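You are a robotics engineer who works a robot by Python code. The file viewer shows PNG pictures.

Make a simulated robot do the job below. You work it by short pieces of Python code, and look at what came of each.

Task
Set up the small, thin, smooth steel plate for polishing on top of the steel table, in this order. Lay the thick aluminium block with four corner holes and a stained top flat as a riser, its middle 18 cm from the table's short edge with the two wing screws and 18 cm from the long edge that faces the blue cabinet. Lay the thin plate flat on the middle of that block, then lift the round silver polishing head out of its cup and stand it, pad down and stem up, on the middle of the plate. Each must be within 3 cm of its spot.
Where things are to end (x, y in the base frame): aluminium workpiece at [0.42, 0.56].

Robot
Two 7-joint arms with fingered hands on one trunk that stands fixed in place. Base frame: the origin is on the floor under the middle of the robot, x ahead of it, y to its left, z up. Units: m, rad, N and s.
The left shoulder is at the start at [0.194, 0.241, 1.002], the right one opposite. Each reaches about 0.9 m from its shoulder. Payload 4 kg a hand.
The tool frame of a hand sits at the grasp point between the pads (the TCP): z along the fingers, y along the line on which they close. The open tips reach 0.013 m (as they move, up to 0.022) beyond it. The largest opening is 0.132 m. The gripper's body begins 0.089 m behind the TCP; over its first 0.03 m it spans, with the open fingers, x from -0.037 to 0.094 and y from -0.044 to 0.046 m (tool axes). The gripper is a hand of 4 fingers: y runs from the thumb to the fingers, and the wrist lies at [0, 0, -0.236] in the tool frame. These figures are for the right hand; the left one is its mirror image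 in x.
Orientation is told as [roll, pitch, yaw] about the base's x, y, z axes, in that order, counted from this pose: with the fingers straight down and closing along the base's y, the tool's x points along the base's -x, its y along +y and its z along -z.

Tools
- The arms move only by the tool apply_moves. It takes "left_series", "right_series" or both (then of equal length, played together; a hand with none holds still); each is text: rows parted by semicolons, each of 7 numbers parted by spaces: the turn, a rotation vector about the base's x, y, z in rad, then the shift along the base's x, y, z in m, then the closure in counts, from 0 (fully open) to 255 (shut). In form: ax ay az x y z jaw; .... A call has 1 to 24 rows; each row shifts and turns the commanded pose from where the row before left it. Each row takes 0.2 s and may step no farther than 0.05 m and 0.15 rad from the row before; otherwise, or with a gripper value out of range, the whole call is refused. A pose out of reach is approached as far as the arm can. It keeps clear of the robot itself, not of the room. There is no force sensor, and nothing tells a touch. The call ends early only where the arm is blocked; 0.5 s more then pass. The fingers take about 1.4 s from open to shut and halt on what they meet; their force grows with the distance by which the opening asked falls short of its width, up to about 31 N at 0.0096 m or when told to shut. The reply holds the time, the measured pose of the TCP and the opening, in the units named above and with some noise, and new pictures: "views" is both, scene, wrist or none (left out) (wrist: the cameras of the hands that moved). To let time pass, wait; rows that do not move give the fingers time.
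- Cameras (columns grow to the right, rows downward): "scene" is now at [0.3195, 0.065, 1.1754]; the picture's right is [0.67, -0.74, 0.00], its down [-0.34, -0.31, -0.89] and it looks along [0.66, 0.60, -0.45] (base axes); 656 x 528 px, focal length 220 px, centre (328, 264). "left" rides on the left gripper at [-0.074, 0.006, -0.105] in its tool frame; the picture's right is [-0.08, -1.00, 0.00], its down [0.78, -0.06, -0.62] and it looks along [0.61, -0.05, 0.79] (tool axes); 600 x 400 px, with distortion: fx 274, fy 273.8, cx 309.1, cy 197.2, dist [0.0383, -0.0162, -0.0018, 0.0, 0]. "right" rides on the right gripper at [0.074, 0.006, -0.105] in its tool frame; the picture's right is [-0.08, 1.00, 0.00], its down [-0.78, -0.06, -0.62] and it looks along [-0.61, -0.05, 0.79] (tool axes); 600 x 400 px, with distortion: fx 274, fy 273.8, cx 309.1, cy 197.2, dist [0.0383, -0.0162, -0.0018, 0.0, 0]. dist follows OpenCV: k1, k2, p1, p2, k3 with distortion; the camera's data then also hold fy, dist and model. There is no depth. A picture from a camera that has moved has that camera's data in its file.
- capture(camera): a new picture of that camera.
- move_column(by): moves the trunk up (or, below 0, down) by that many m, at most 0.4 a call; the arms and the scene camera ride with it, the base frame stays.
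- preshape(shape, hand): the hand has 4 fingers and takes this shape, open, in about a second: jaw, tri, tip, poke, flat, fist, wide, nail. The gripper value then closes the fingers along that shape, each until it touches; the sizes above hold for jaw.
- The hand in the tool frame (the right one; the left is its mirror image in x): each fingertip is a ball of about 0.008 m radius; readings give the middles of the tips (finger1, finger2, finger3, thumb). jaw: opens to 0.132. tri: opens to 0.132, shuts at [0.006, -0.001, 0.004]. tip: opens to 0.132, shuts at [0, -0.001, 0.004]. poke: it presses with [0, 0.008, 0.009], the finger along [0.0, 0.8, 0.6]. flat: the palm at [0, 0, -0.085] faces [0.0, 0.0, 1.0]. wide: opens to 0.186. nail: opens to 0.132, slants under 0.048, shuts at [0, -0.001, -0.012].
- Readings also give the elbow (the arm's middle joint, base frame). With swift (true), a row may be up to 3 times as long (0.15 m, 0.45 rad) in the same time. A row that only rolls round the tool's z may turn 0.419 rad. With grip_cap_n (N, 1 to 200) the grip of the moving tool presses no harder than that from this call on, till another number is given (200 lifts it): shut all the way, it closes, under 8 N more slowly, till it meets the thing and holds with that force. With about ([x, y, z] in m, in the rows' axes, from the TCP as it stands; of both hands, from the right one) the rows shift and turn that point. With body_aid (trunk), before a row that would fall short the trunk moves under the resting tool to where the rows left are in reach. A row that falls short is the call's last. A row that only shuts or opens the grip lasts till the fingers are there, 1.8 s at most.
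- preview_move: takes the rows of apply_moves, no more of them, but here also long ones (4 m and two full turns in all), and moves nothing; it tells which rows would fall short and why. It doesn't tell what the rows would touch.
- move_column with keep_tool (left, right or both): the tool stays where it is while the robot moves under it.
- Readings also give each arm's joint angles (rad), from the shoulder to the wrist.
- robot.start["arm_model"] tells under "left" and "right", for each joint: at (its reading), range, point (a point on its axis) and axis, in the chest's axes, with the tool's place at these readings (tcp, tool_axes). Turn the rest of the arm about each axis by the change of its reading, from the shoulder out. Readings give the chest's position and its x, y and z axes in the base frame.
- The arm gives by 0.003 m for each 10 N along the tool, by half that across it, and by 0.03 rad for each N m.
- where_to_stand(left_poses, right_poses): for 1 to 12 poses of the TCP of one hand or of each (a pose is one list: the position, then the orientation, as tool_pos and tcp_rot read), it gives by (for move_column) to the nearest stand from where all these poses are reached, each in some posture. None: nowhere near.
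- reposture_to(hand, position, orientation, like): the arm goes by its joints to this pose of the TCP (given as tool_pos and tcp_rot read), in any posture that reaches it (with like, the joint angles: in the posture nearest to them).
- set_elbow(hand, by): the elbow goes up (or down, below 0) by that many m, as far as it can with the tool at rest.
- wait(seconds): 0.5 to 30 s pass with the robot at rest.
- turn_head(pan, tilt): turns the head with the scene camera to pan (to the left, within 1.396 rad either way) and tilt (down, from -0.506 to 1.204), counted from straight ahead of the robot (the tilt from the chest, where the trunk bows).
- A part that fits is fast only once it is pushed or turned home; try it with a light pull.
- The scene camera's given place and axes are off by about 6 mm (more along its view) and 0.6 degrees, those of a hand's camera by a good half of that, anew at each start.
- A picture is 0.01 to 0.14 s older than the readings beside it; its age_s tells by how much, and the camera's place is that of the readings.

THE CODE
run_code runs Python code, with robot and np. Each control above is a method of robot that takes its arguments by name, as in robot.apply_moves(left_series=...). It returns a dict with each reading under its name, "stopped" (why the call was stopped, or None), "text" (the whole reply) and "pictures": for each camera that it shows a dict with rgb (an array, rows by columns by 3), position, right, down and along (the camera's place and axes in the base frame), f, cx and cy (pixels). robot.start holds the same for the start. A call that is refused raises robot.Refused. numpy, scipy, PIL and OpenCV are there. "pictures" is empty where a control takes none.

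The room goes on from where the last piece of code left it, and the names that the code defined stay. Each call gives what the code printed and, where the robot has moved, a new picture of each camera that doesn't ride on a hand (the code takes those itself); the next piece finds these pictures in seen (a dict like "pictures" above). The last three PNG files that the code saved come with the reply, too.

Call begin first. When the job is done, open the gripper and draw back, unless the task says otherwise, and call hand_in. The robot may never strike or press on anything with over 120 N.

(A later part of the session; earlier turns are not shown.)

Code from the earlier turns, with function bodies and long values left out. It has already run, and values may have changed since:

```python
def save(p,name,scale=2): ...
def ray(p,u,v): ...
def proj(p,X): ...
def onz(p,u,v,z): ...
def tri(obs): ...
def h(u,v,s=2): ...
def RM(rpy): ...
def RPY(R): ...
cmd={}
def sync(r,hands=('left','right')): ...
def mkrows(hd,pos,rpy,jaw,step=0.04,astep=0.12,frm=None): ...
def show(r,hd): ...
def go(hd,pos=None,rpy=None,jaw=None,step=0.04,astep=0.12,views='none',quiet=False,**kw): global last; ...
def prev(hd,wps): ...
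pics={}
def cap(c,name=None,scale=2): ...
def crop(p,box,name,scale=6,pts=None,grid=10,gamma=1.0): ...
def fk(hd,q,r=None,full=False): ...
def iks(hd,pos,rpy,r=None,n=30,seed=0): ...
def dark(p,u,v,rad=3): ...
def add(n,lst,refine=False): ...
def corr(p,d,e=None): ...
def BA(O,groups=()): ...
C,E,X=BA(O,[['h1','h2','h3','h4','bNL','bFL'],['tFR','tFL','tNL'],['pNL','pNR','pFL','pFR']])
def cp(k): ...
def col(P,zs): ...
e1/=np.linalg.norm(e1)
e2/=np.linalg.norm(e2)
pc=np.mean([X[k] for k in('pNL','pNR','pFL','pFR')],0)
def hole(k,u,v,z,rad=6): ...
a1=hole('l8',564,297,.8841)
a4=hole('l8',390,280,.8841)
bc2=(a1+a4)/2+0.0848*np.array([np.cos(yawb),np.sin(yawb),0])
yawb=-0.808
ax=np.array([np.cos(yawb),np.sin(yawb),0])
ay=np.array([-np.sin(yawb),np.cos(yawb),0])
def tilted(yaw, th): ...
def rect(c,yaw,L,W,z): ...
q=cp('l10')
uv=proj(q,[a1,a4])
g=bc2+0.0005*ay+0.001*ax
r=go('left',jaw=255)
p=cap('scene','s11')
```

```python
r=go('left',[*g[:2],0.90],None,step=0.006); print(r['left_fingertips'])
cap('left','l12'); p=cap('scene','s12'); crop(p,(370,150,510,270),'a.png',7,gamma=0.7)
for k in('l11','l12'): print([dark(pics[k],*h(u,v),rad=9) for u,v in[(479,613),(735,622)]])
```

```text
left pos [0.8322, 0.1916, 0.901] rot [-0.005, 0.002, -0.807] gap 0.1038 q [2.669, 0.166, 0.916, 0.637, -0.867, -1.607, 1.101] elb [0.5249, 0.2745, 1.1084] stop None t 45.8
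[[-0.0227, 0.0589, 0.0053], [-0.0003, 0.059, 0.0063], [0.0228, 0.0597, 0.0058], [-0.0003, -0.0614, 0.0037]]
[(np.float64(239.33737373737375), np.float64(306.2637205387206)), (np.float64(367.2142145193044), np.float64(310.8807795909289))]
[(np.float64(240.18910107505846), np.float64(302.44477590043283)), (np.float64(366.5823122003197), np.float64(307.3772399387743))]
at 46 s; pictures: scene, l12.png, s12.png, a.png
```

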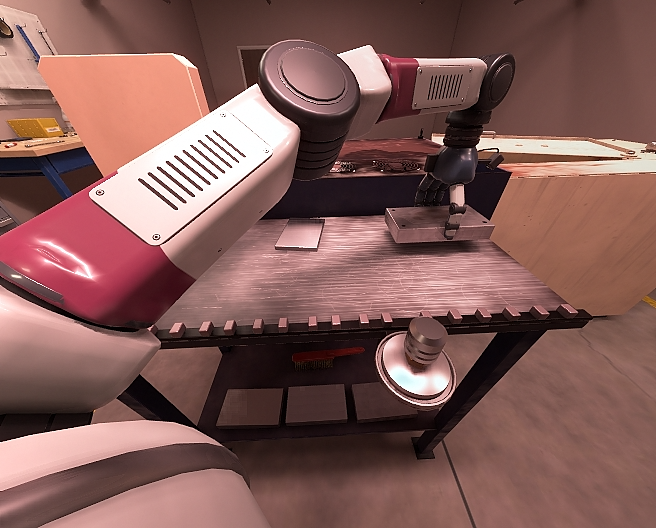

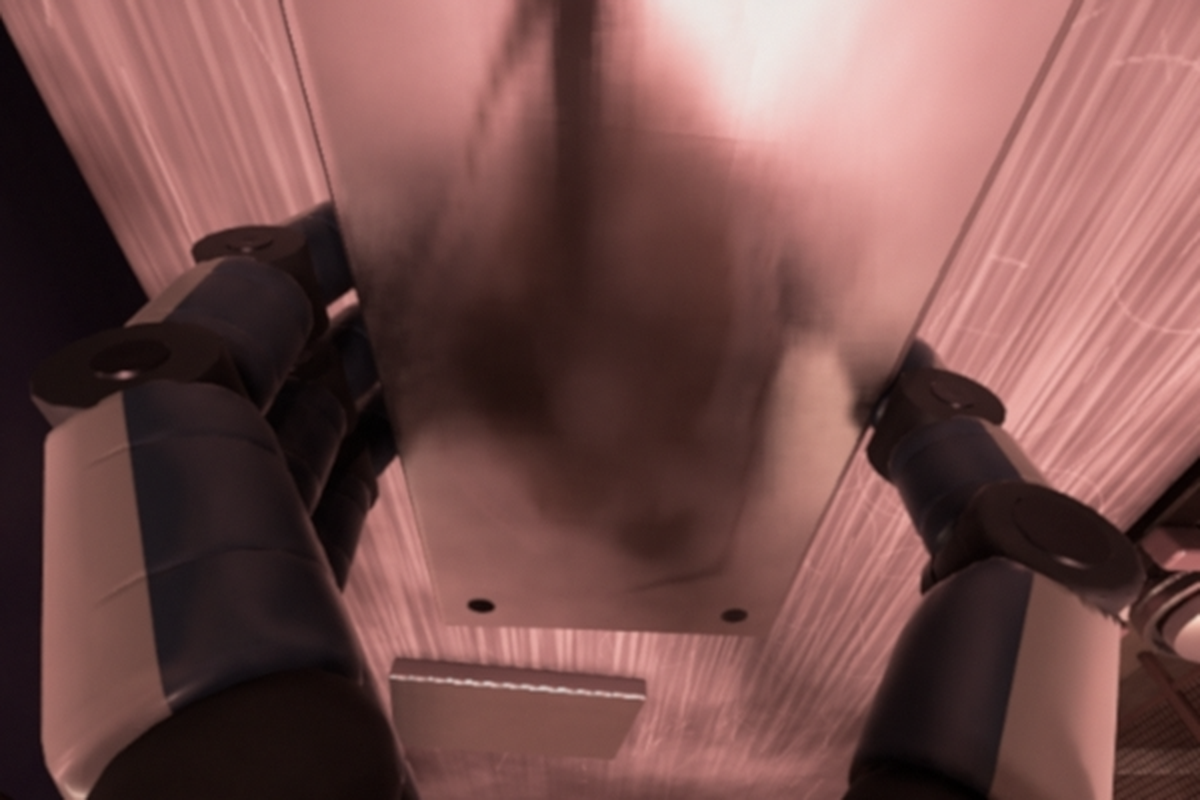

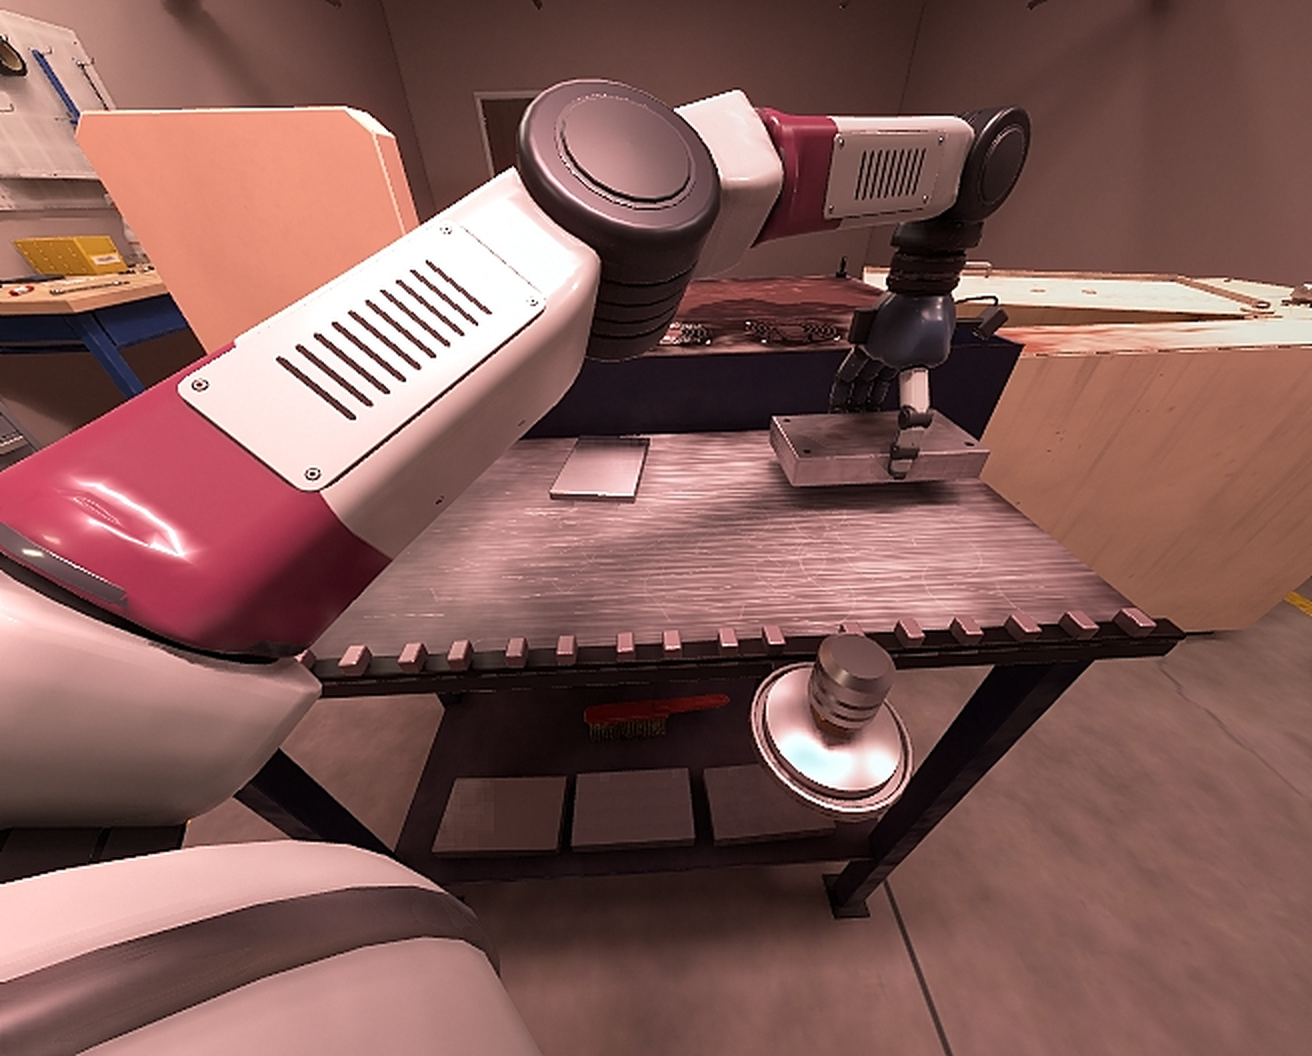

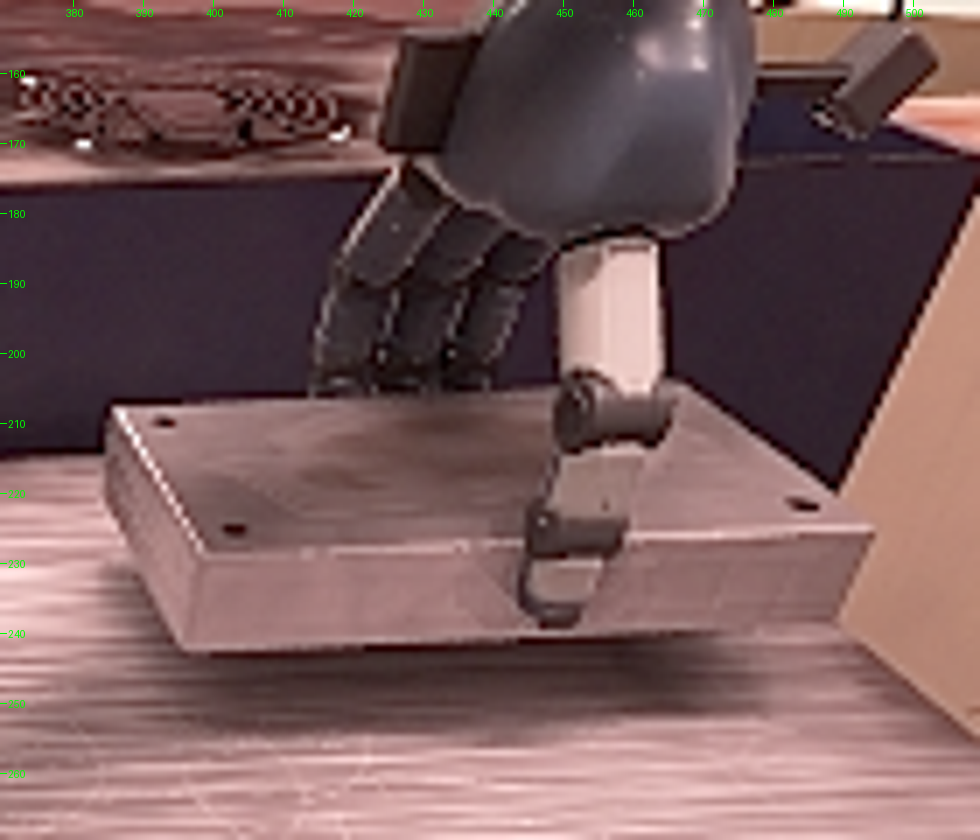

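```python
def slip(k):
    cap('left',k); 
    global huv
    huv=[dark(pics[k],u,v,rad=9) for u,v in huv]; print(k,np.round(huv,1).tolist())
huv=[(240.2,302.4),(366.6,307.4)]
r=go('left',[0.68,0.215,0.912],None,step=0.015); slip('l13')
r=robot.move_column(by=0.12,keep_tool='left'); last=r; show(r,'left'); show(r,'right'); print(r['chest position'],r['trunk travel left (down, up)'], 'out of reach' in r['text']); print(cmd['left'][0]); slip('l14')
sync(r)
prev('left',[([0.55,0.34,0.912],[0,0,-0.785]),([0.42,0.47,0.912],None),([0.422,0.56,0.912],None),([0.422,0.56,0.868],None)])
```

```text
left pos [0.6827, 0.2156, 0.9086] rot [-0.009, 0.008, -0.807] gap 0.1034 q [2.745, 0.688, 1.297, 1.593, -1.169, -1.635, 1.627] elb [0.4568, 0.4372, 1.1191] stop None t 48.6
l13 [[240.8, 299.9], [366.3, 305.2]]
left pos [0.6823, 0.215, 0.9093] rot [-0.007, 0.008, -0.808] gap 0.1033 q [2.171, 0.511, 1.098, 1.281, -1.196, -1.381, 1.426] elb [0.418, 0.3821, 1.2014] stop None t 51.1
right pos [0.4742, -0.2201, 1.1721] rot [-0.005, 0.009, 0.005] gap 0.1317 q [2.944, 0.714, 1.016, 1.777, -0.766, -1.695, -0.7] elb [0.2566, -0.4458, 1.3504] stop None t 51.1
[0.1007, 0.0008, 1.1153] [-0.127, 0.224] False
[0.68  0.215 0.912]
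l14 [[241.3, 298.4], [365.9, 303.9]]
every row is in reach
left fingertips at the last pose, as now bent (base frame): [[0.478, 0.585, 0.866], [0.462, 0.602, 0.866], [0.445, 0.618, 0.866], [0.376, 0.516, 0.867]]
at 51 s; pictures: scene, l13.png, l14.png
```

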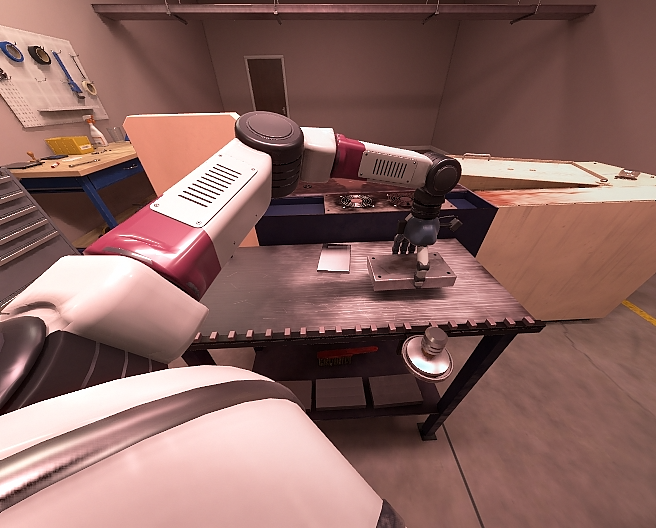

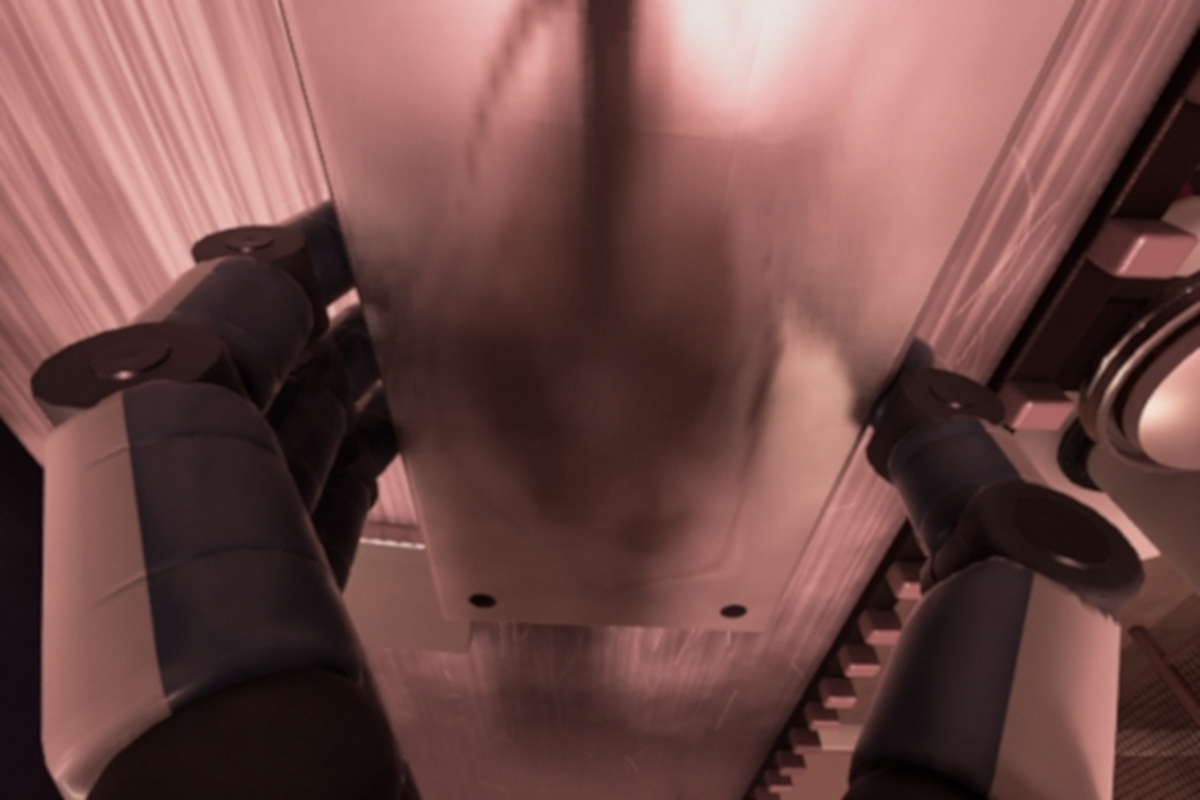

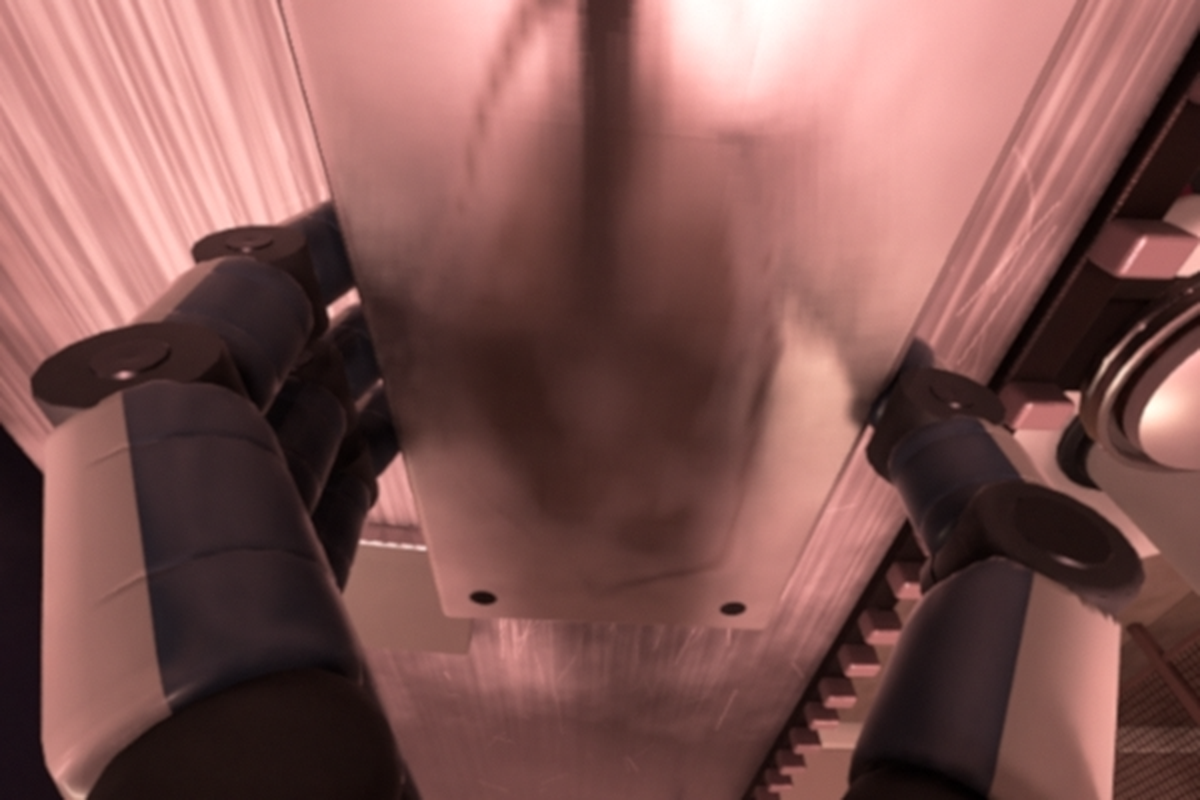

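```python
r=go('left',[0.47,0.425,0.912],[0,0,-0.785],step=0.02)
r=go('left',[0.422,0.56,0.895],None,step=0.016); slip('l15')
cap('scene','s15')
```

```text
left pos [0.4691, 0.4256, 0.9144] rot [0.0, -0.004, -0.794] gap 0.1029 q [2.536, 1.435, 0.958, 2.054, -1.463, -1.59, 1.372] elb [0.1868, 0.5765, 1.141] stop None t 54.6
left pos [0.42, 0.5595, 0.8993] rot [0.001, -0.007, -0.784] gap 0.1029 q [2.587, 1.744, 1.011, 1.89, -1.627, -1.765, 0.963] elb [0.1062, 0.5836, 1.0778] stop None t 57.7
l15 [[241.9, 295.1], [365.3, 300.9]]
at 58 s; pictures: scene, l15.png, s15.png
```

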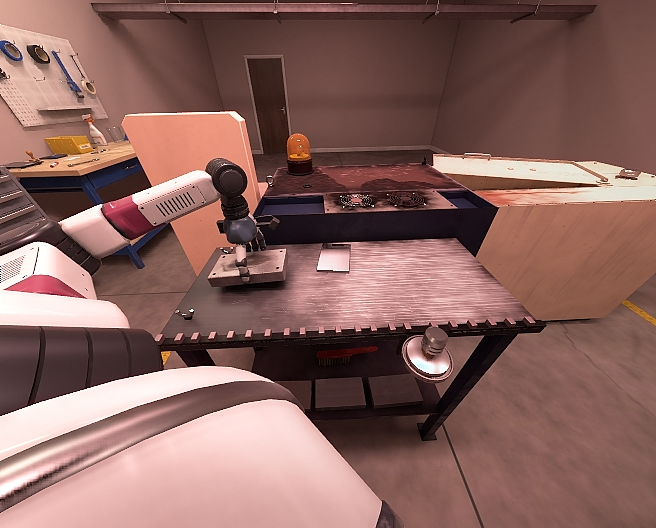

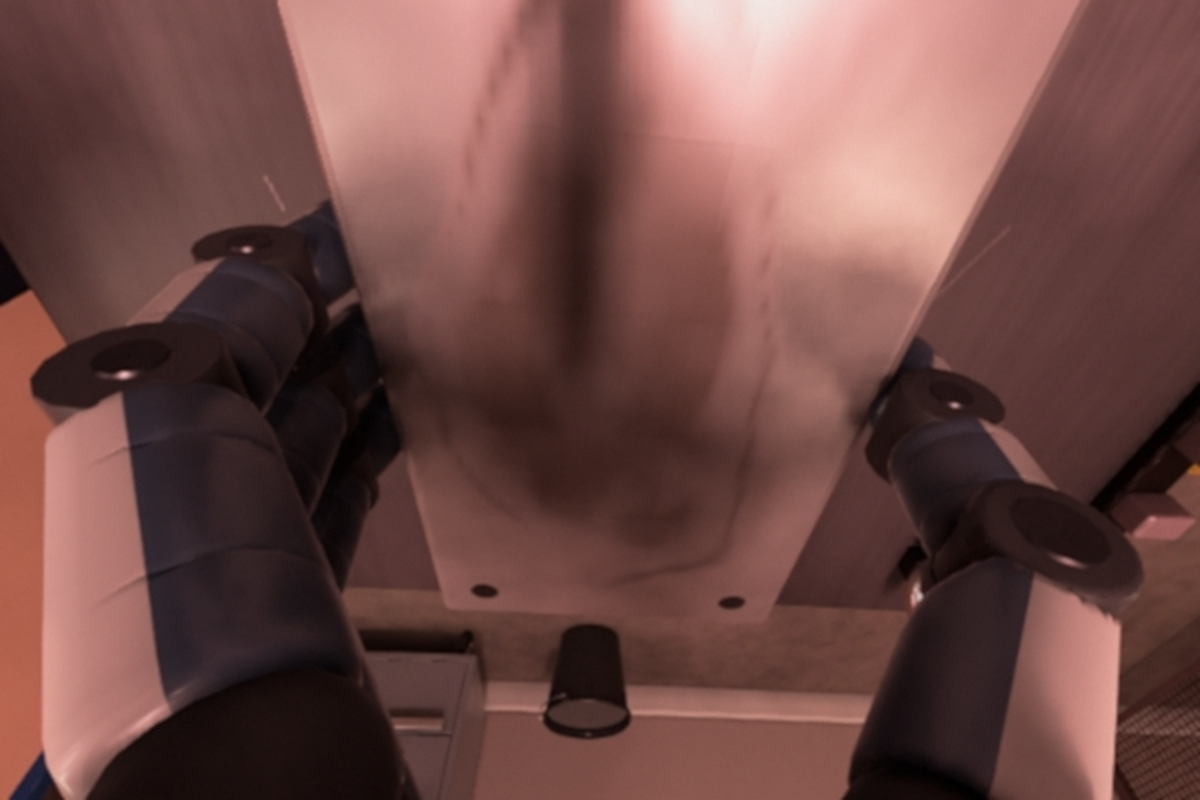

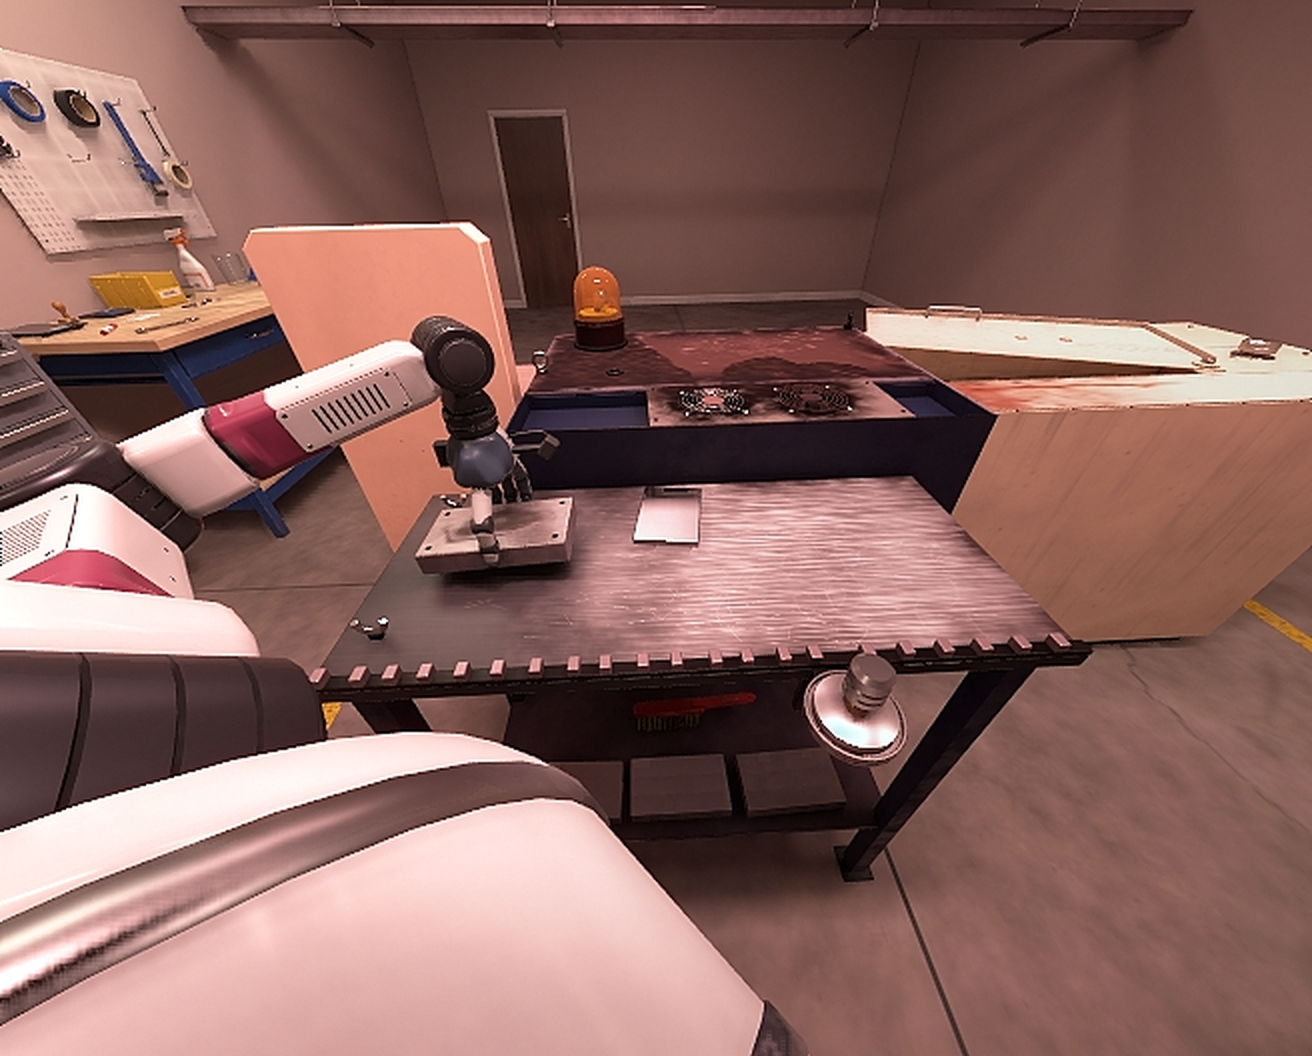

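```python
r=go('left',[0.423,0.56,0.876],None,step=0.005); slip('l16')
r=go('left',[0.423,0.56,0.870],None,step=0.002); slip('l17')
r=go('left',[0.423,0.56,0.866],None,step=0.002); slip('l18')
p=cap('scene'); crop(p,(180,210,320,310),'a.png',7,gamma=0.7)
```

```text
left pos [0.4207, 0.5595, 0.8793] rot [0.001, -0.007, -0.784] gap 0.1029 q [2.564, 1.751, 0.977, 1.892, -1.644, -1.712, 0.962] elb [0.1055, 0.5843, 1.073] stop None t 58.8
l16 [[241.9, 295.0], [365.2, 300.9]]
left pos [0.4192, 0.5603, 0.873] rot [0.003, 0.001, -0.784] gap 0.1029 q [2.555, 1.749, 0.965, 1.894, -1.656, -1.696, 0.963] elb [0.1055, 0.5843, 1.073] stop None t 59.8
l17 [[240.7, 299.1], [365.9, 304.9]]
left pos [0.4195, 0.5594, 0.8713] rot [0.008, 0.003, -0.783] gap 0.1028 q [2.552, 1.751, 0.962, 1.897, -1.662, -1.689, 0.965] elb [0.1032, 0.5834, 1.0744] stop None t 60.4
l18 [[240.0, 301.6], [366.3, 307.5]]
at 60 s; pictures: scene, l17.png, l18.png, a.png
```

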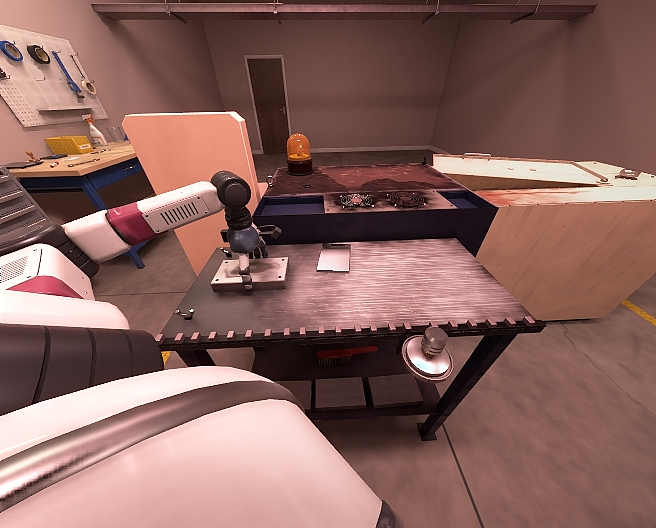

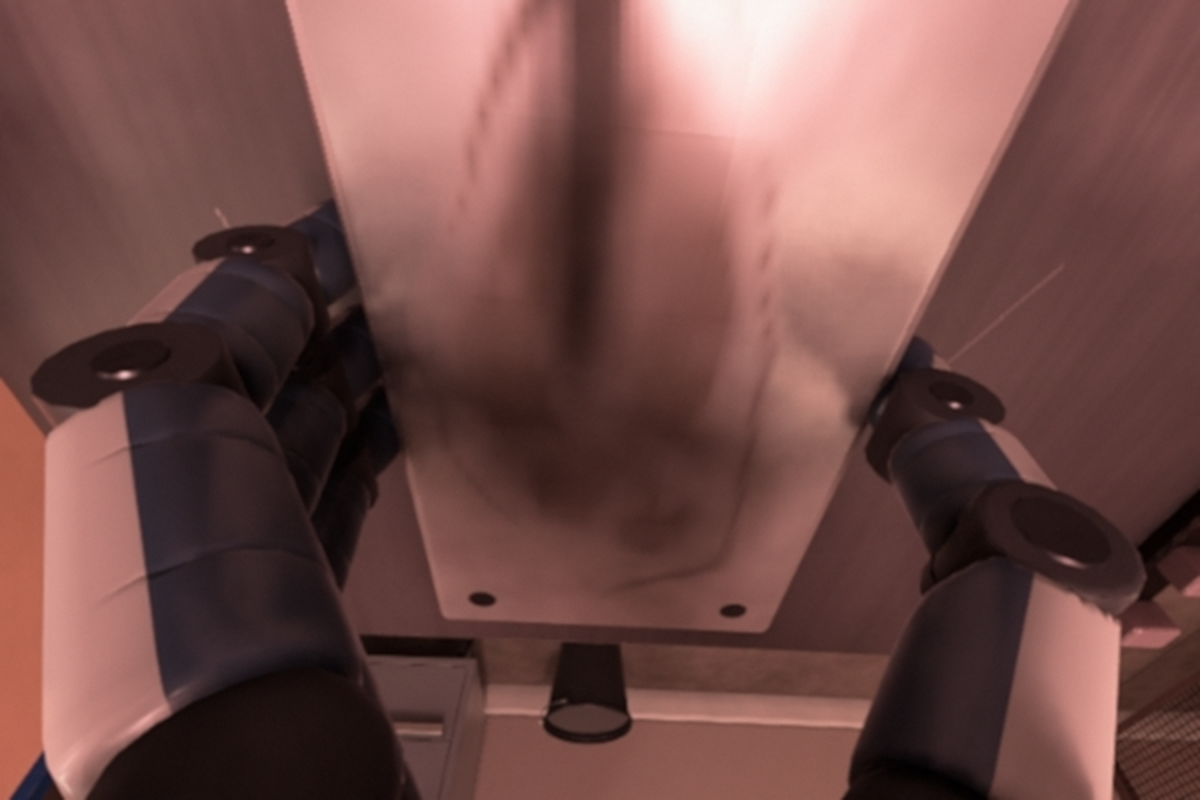

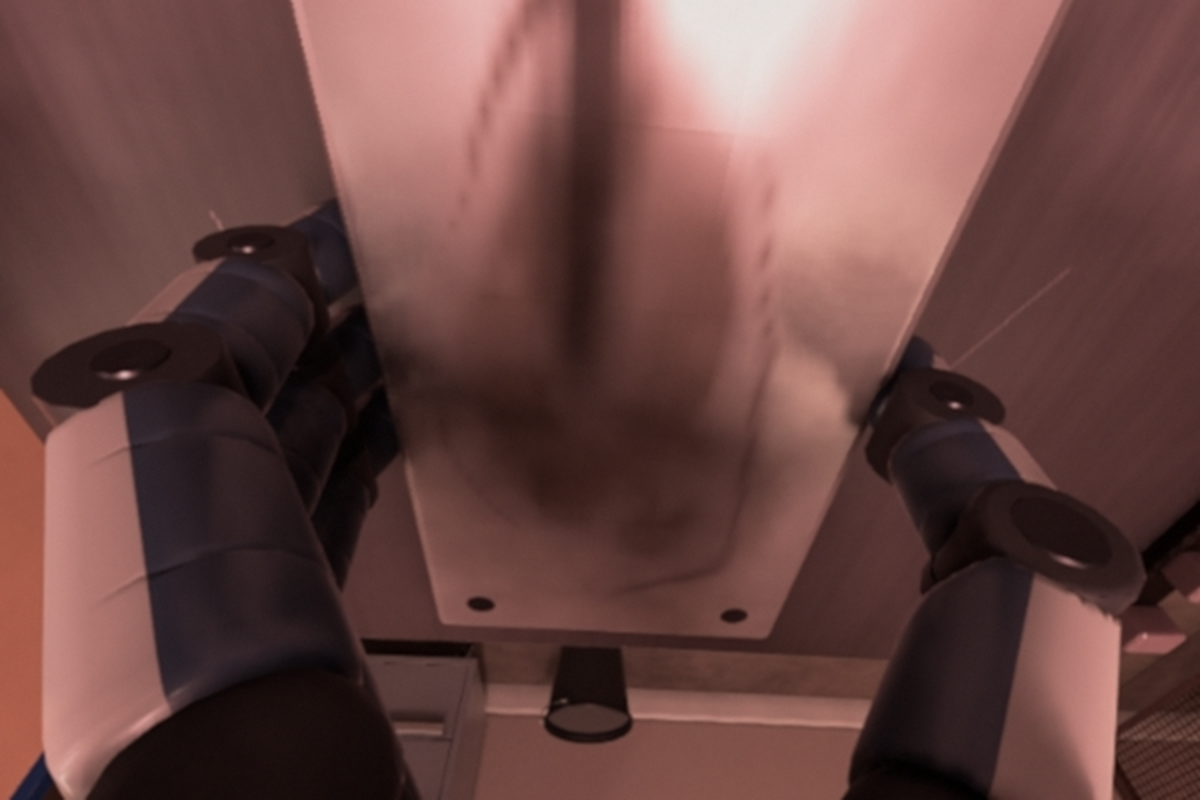

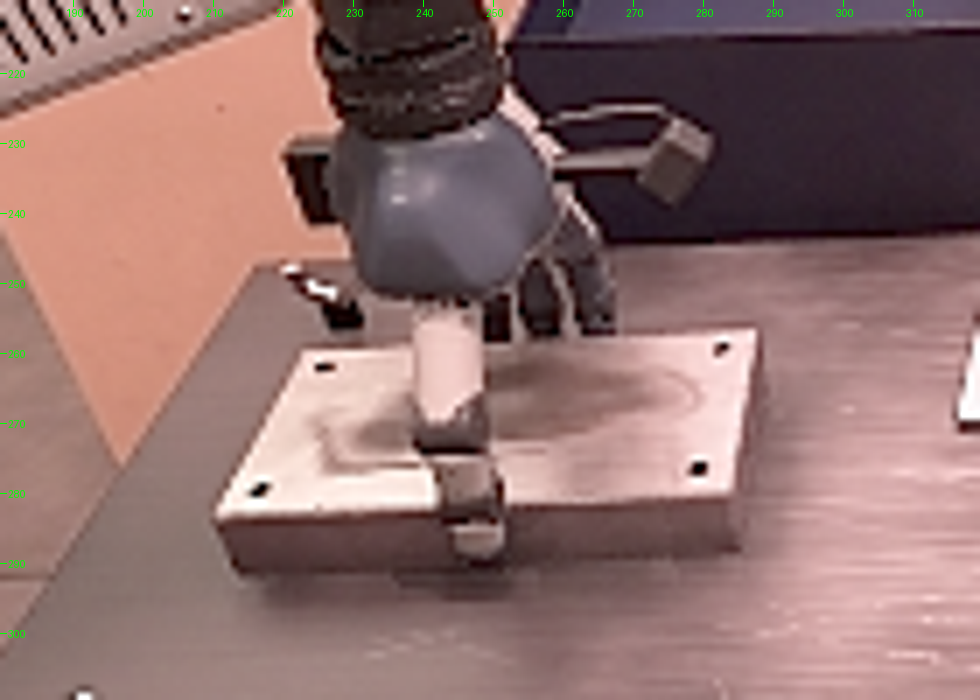

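```python
r=go('left',[0.423,0.56,0.863],None,step=0.0015); slip('l19')
r=go('left',jaw=0); sync(r)
r=go('left',[0.42,0.56,0.94],[0,0,-0.785],step=0.015)
r=go('left',[0.46,0.52,1.0],[0,0,-0.785],step=0.03)
cap('left','l20'); cap('scene','s20')
```

```text
left pos [0.4195, 0.5593, 0.8709] rot [0.01, 0.002, -0.783] gap 0.1025 q [2.552, 1.751, 0.96, 1.897, -1.662, -1.686, 0.965] elb [0.1032, 0.5834, 1.0744] stop None t 61.0
l19 [[239.7, 302.3], [366.2, 308.2]]
left pos [0.42, 0.5608, 0.8662] rot [0.002, -0.002, -0.783] gap 0.1317 q [2.546, 1.747, 0.951, 1.885, -1.656, -1.672, 0.956] elb [0.1044, 0.582, 1.0725] stop None t 63.3
left pos [0.4194, 0.558, 0.9407] rot [0.002, -0.002, -0.783] gap 0.1317 q [2.618, 1.71, 1.084, 1.869, -1.581, -1.862, 0.972] elb [0.1156, 0.5842, 1.0858] stop None t 64.6
left pos [0.4592, 0.5185, 1.0007] rot [0.002, -0.001, -0.783] gap 0.1317 q [2.649, 1.508, 1.107, 1.808, -1.443, -1.885, 1.096] elb [0.1627, 0.5808, 1.1361] stop None t 65.7
at 66 s; pictures: scene, l19.png, l20.png, s20.png
```

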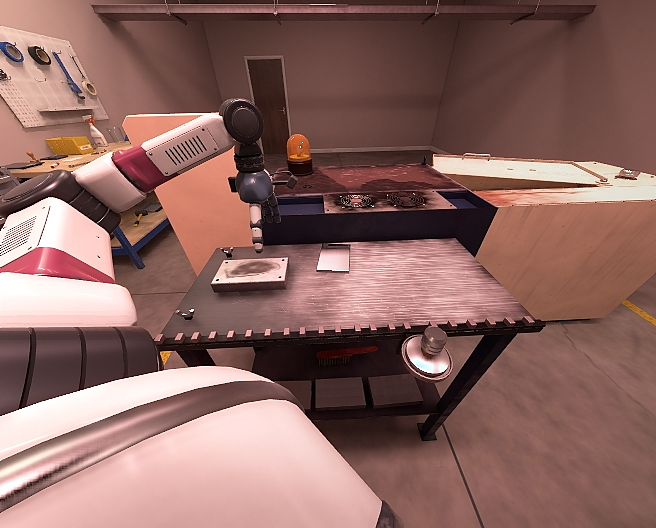

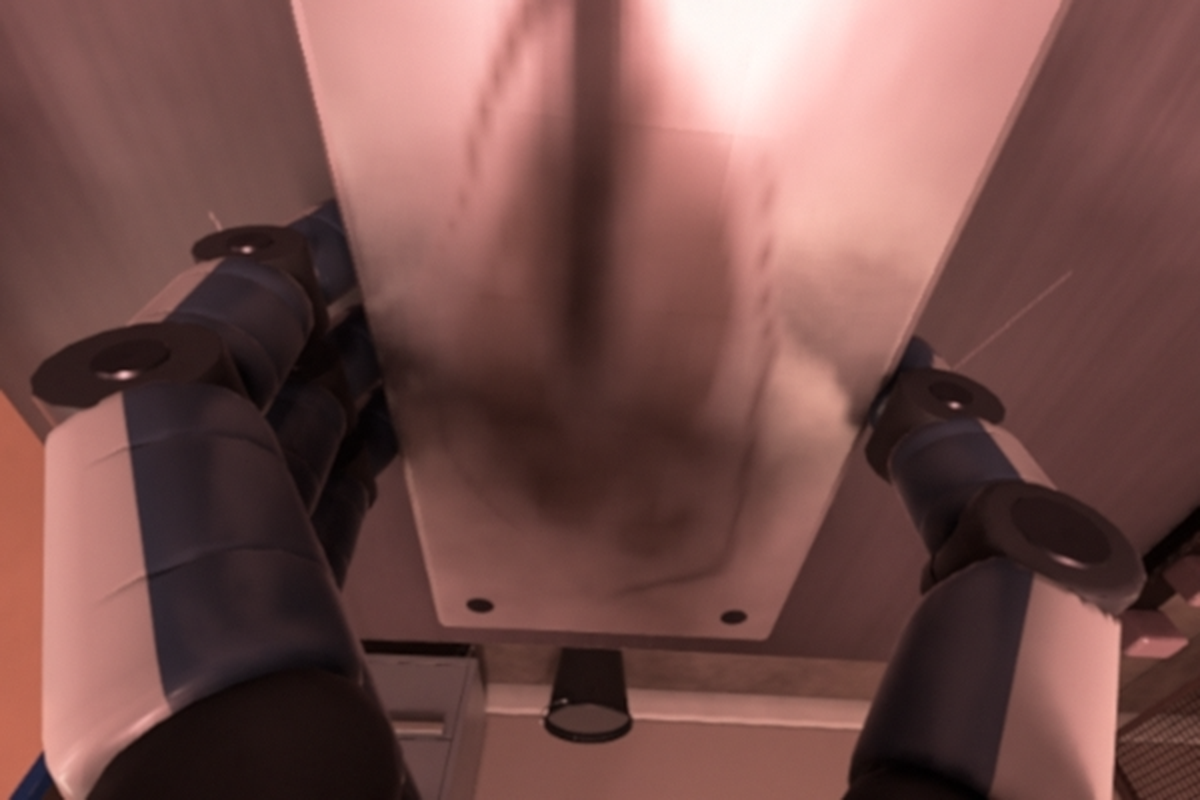

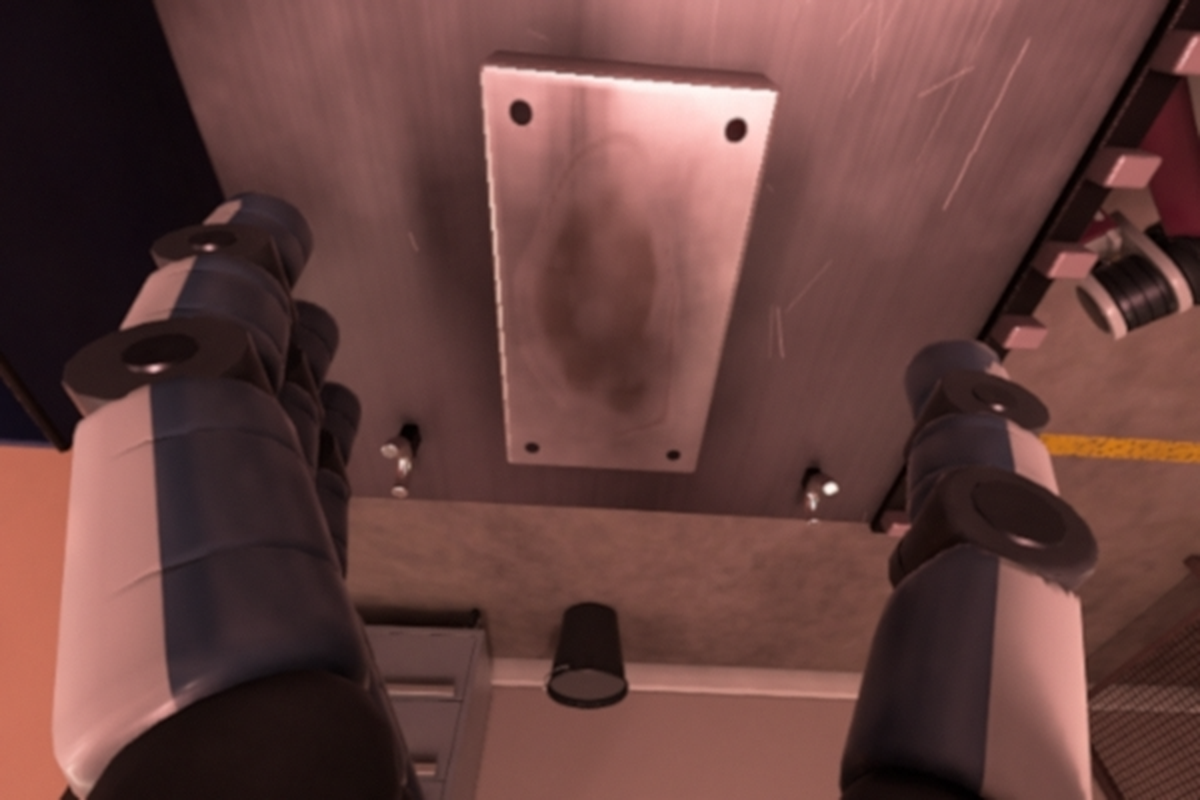

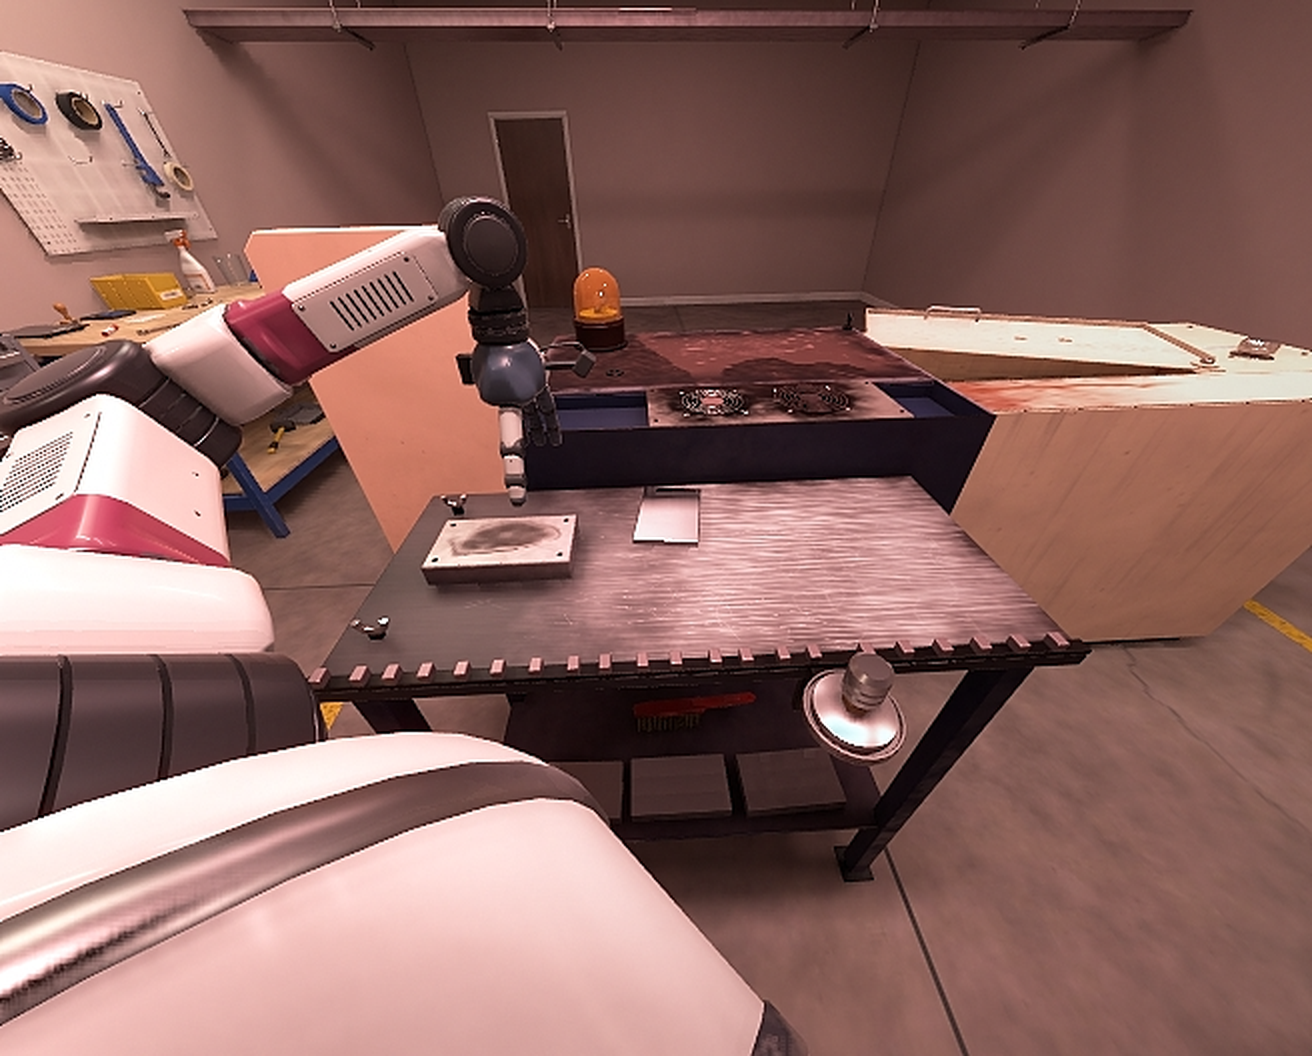

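```python
H=[hole('l20',u,v,.8841,8) for u,v in[(521,112),(736,130),(532,447),(673,455)]]
B=np.mean(H,0); d=(H[0]-H[2]+H[1]-H[3])/2; yawB=np.arctan2(d[1],d[0]); print(B,yawB,np.linalg.norm(d),np.linalg.norm(H[0]-H[1]),np.linalg.norm(H[2]-H[3]))
print('from short edge',(B-X['tFL'])@e1,'from long edge',(B-X['tFL'])@e2)
yp=0.634-np.pi
prev('left',[([0.55,0.42,1.0],[0,0,-1.6]),([0.62,0.42,1.0],[0,0,yp]),([*pc[:2],0.95],None),([*pc[:2],0.862],None),([*pc[:2],0.93],None),([*B[:2],0.93],[0,0,yawB]),([*B[:2],0.895],None)])
```

```text
[0.4196 0.5603 0.8841] -0.7884470755326997 0.16747517789296373 0.07914937076629694 0.07876281621642288
from short edge 0.1737538676255618 from long edge 0.1811306479614342
every row is in reach
left fingertips at the last pose, as now bent (base frame): [[0.488, 0.595, 0.891], [0.472, 0.611, 0.891], [0.456, 0.628, 0.891], [0.365, 0.506, 0.891]]
at 66 s; pictures: scene
```

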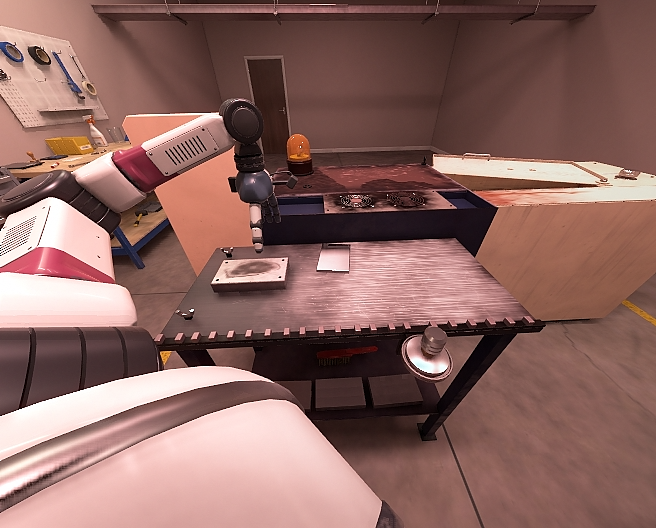

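```python
go('left',[0.55,0.42,1.0],[0,0,-1.6])
go('left',[0.61,0.415,0.99],[0,0,yp]); cap('left','l21')
go('left',[*pc[:2],0.925],[0,0,yp],step=0.02); cap('left','l22')
PC=[X[k] for k in('pNL','pNR','pFL','pFR')]
for k in('l21','l22'): crop(cp(k),(0,0,600,400),k+'.png',2,pts=PC,grid=50)
```

```text
left pos [0.5484, 0.4195, 1.0012] rot [0.006, -0.003, -1.601] gap 0.1317 q [2.498, 1.159, 1.11, 1.702, -1.307, -1.676, 0.468] elb [0.2626, 0.5455, 1.1954] stop None t 68.3
left pos [0.6101, 0.4135, 0.9903] rot [-0.002, 0.001, -2.506] gap 0.1317 q [2.349, 0.995, 1.162, 1.457, -1.311, -1.627, -0.525] elb [0.3081, 0.5111, 1.1995] stop None t 71.1
left pos [0.6506, 0.4432, 0.9263] rot [-0.001, -0.001, -2.51] gap 0.1317 q [2.187, 0.93, 1.155, 1.251, -1.337, -1.51, -0.667] elb [0.336, 0.5001, 1.1736] stop None t 72.5
at 72 s; pictures: scene, l21.png, l22.png
```

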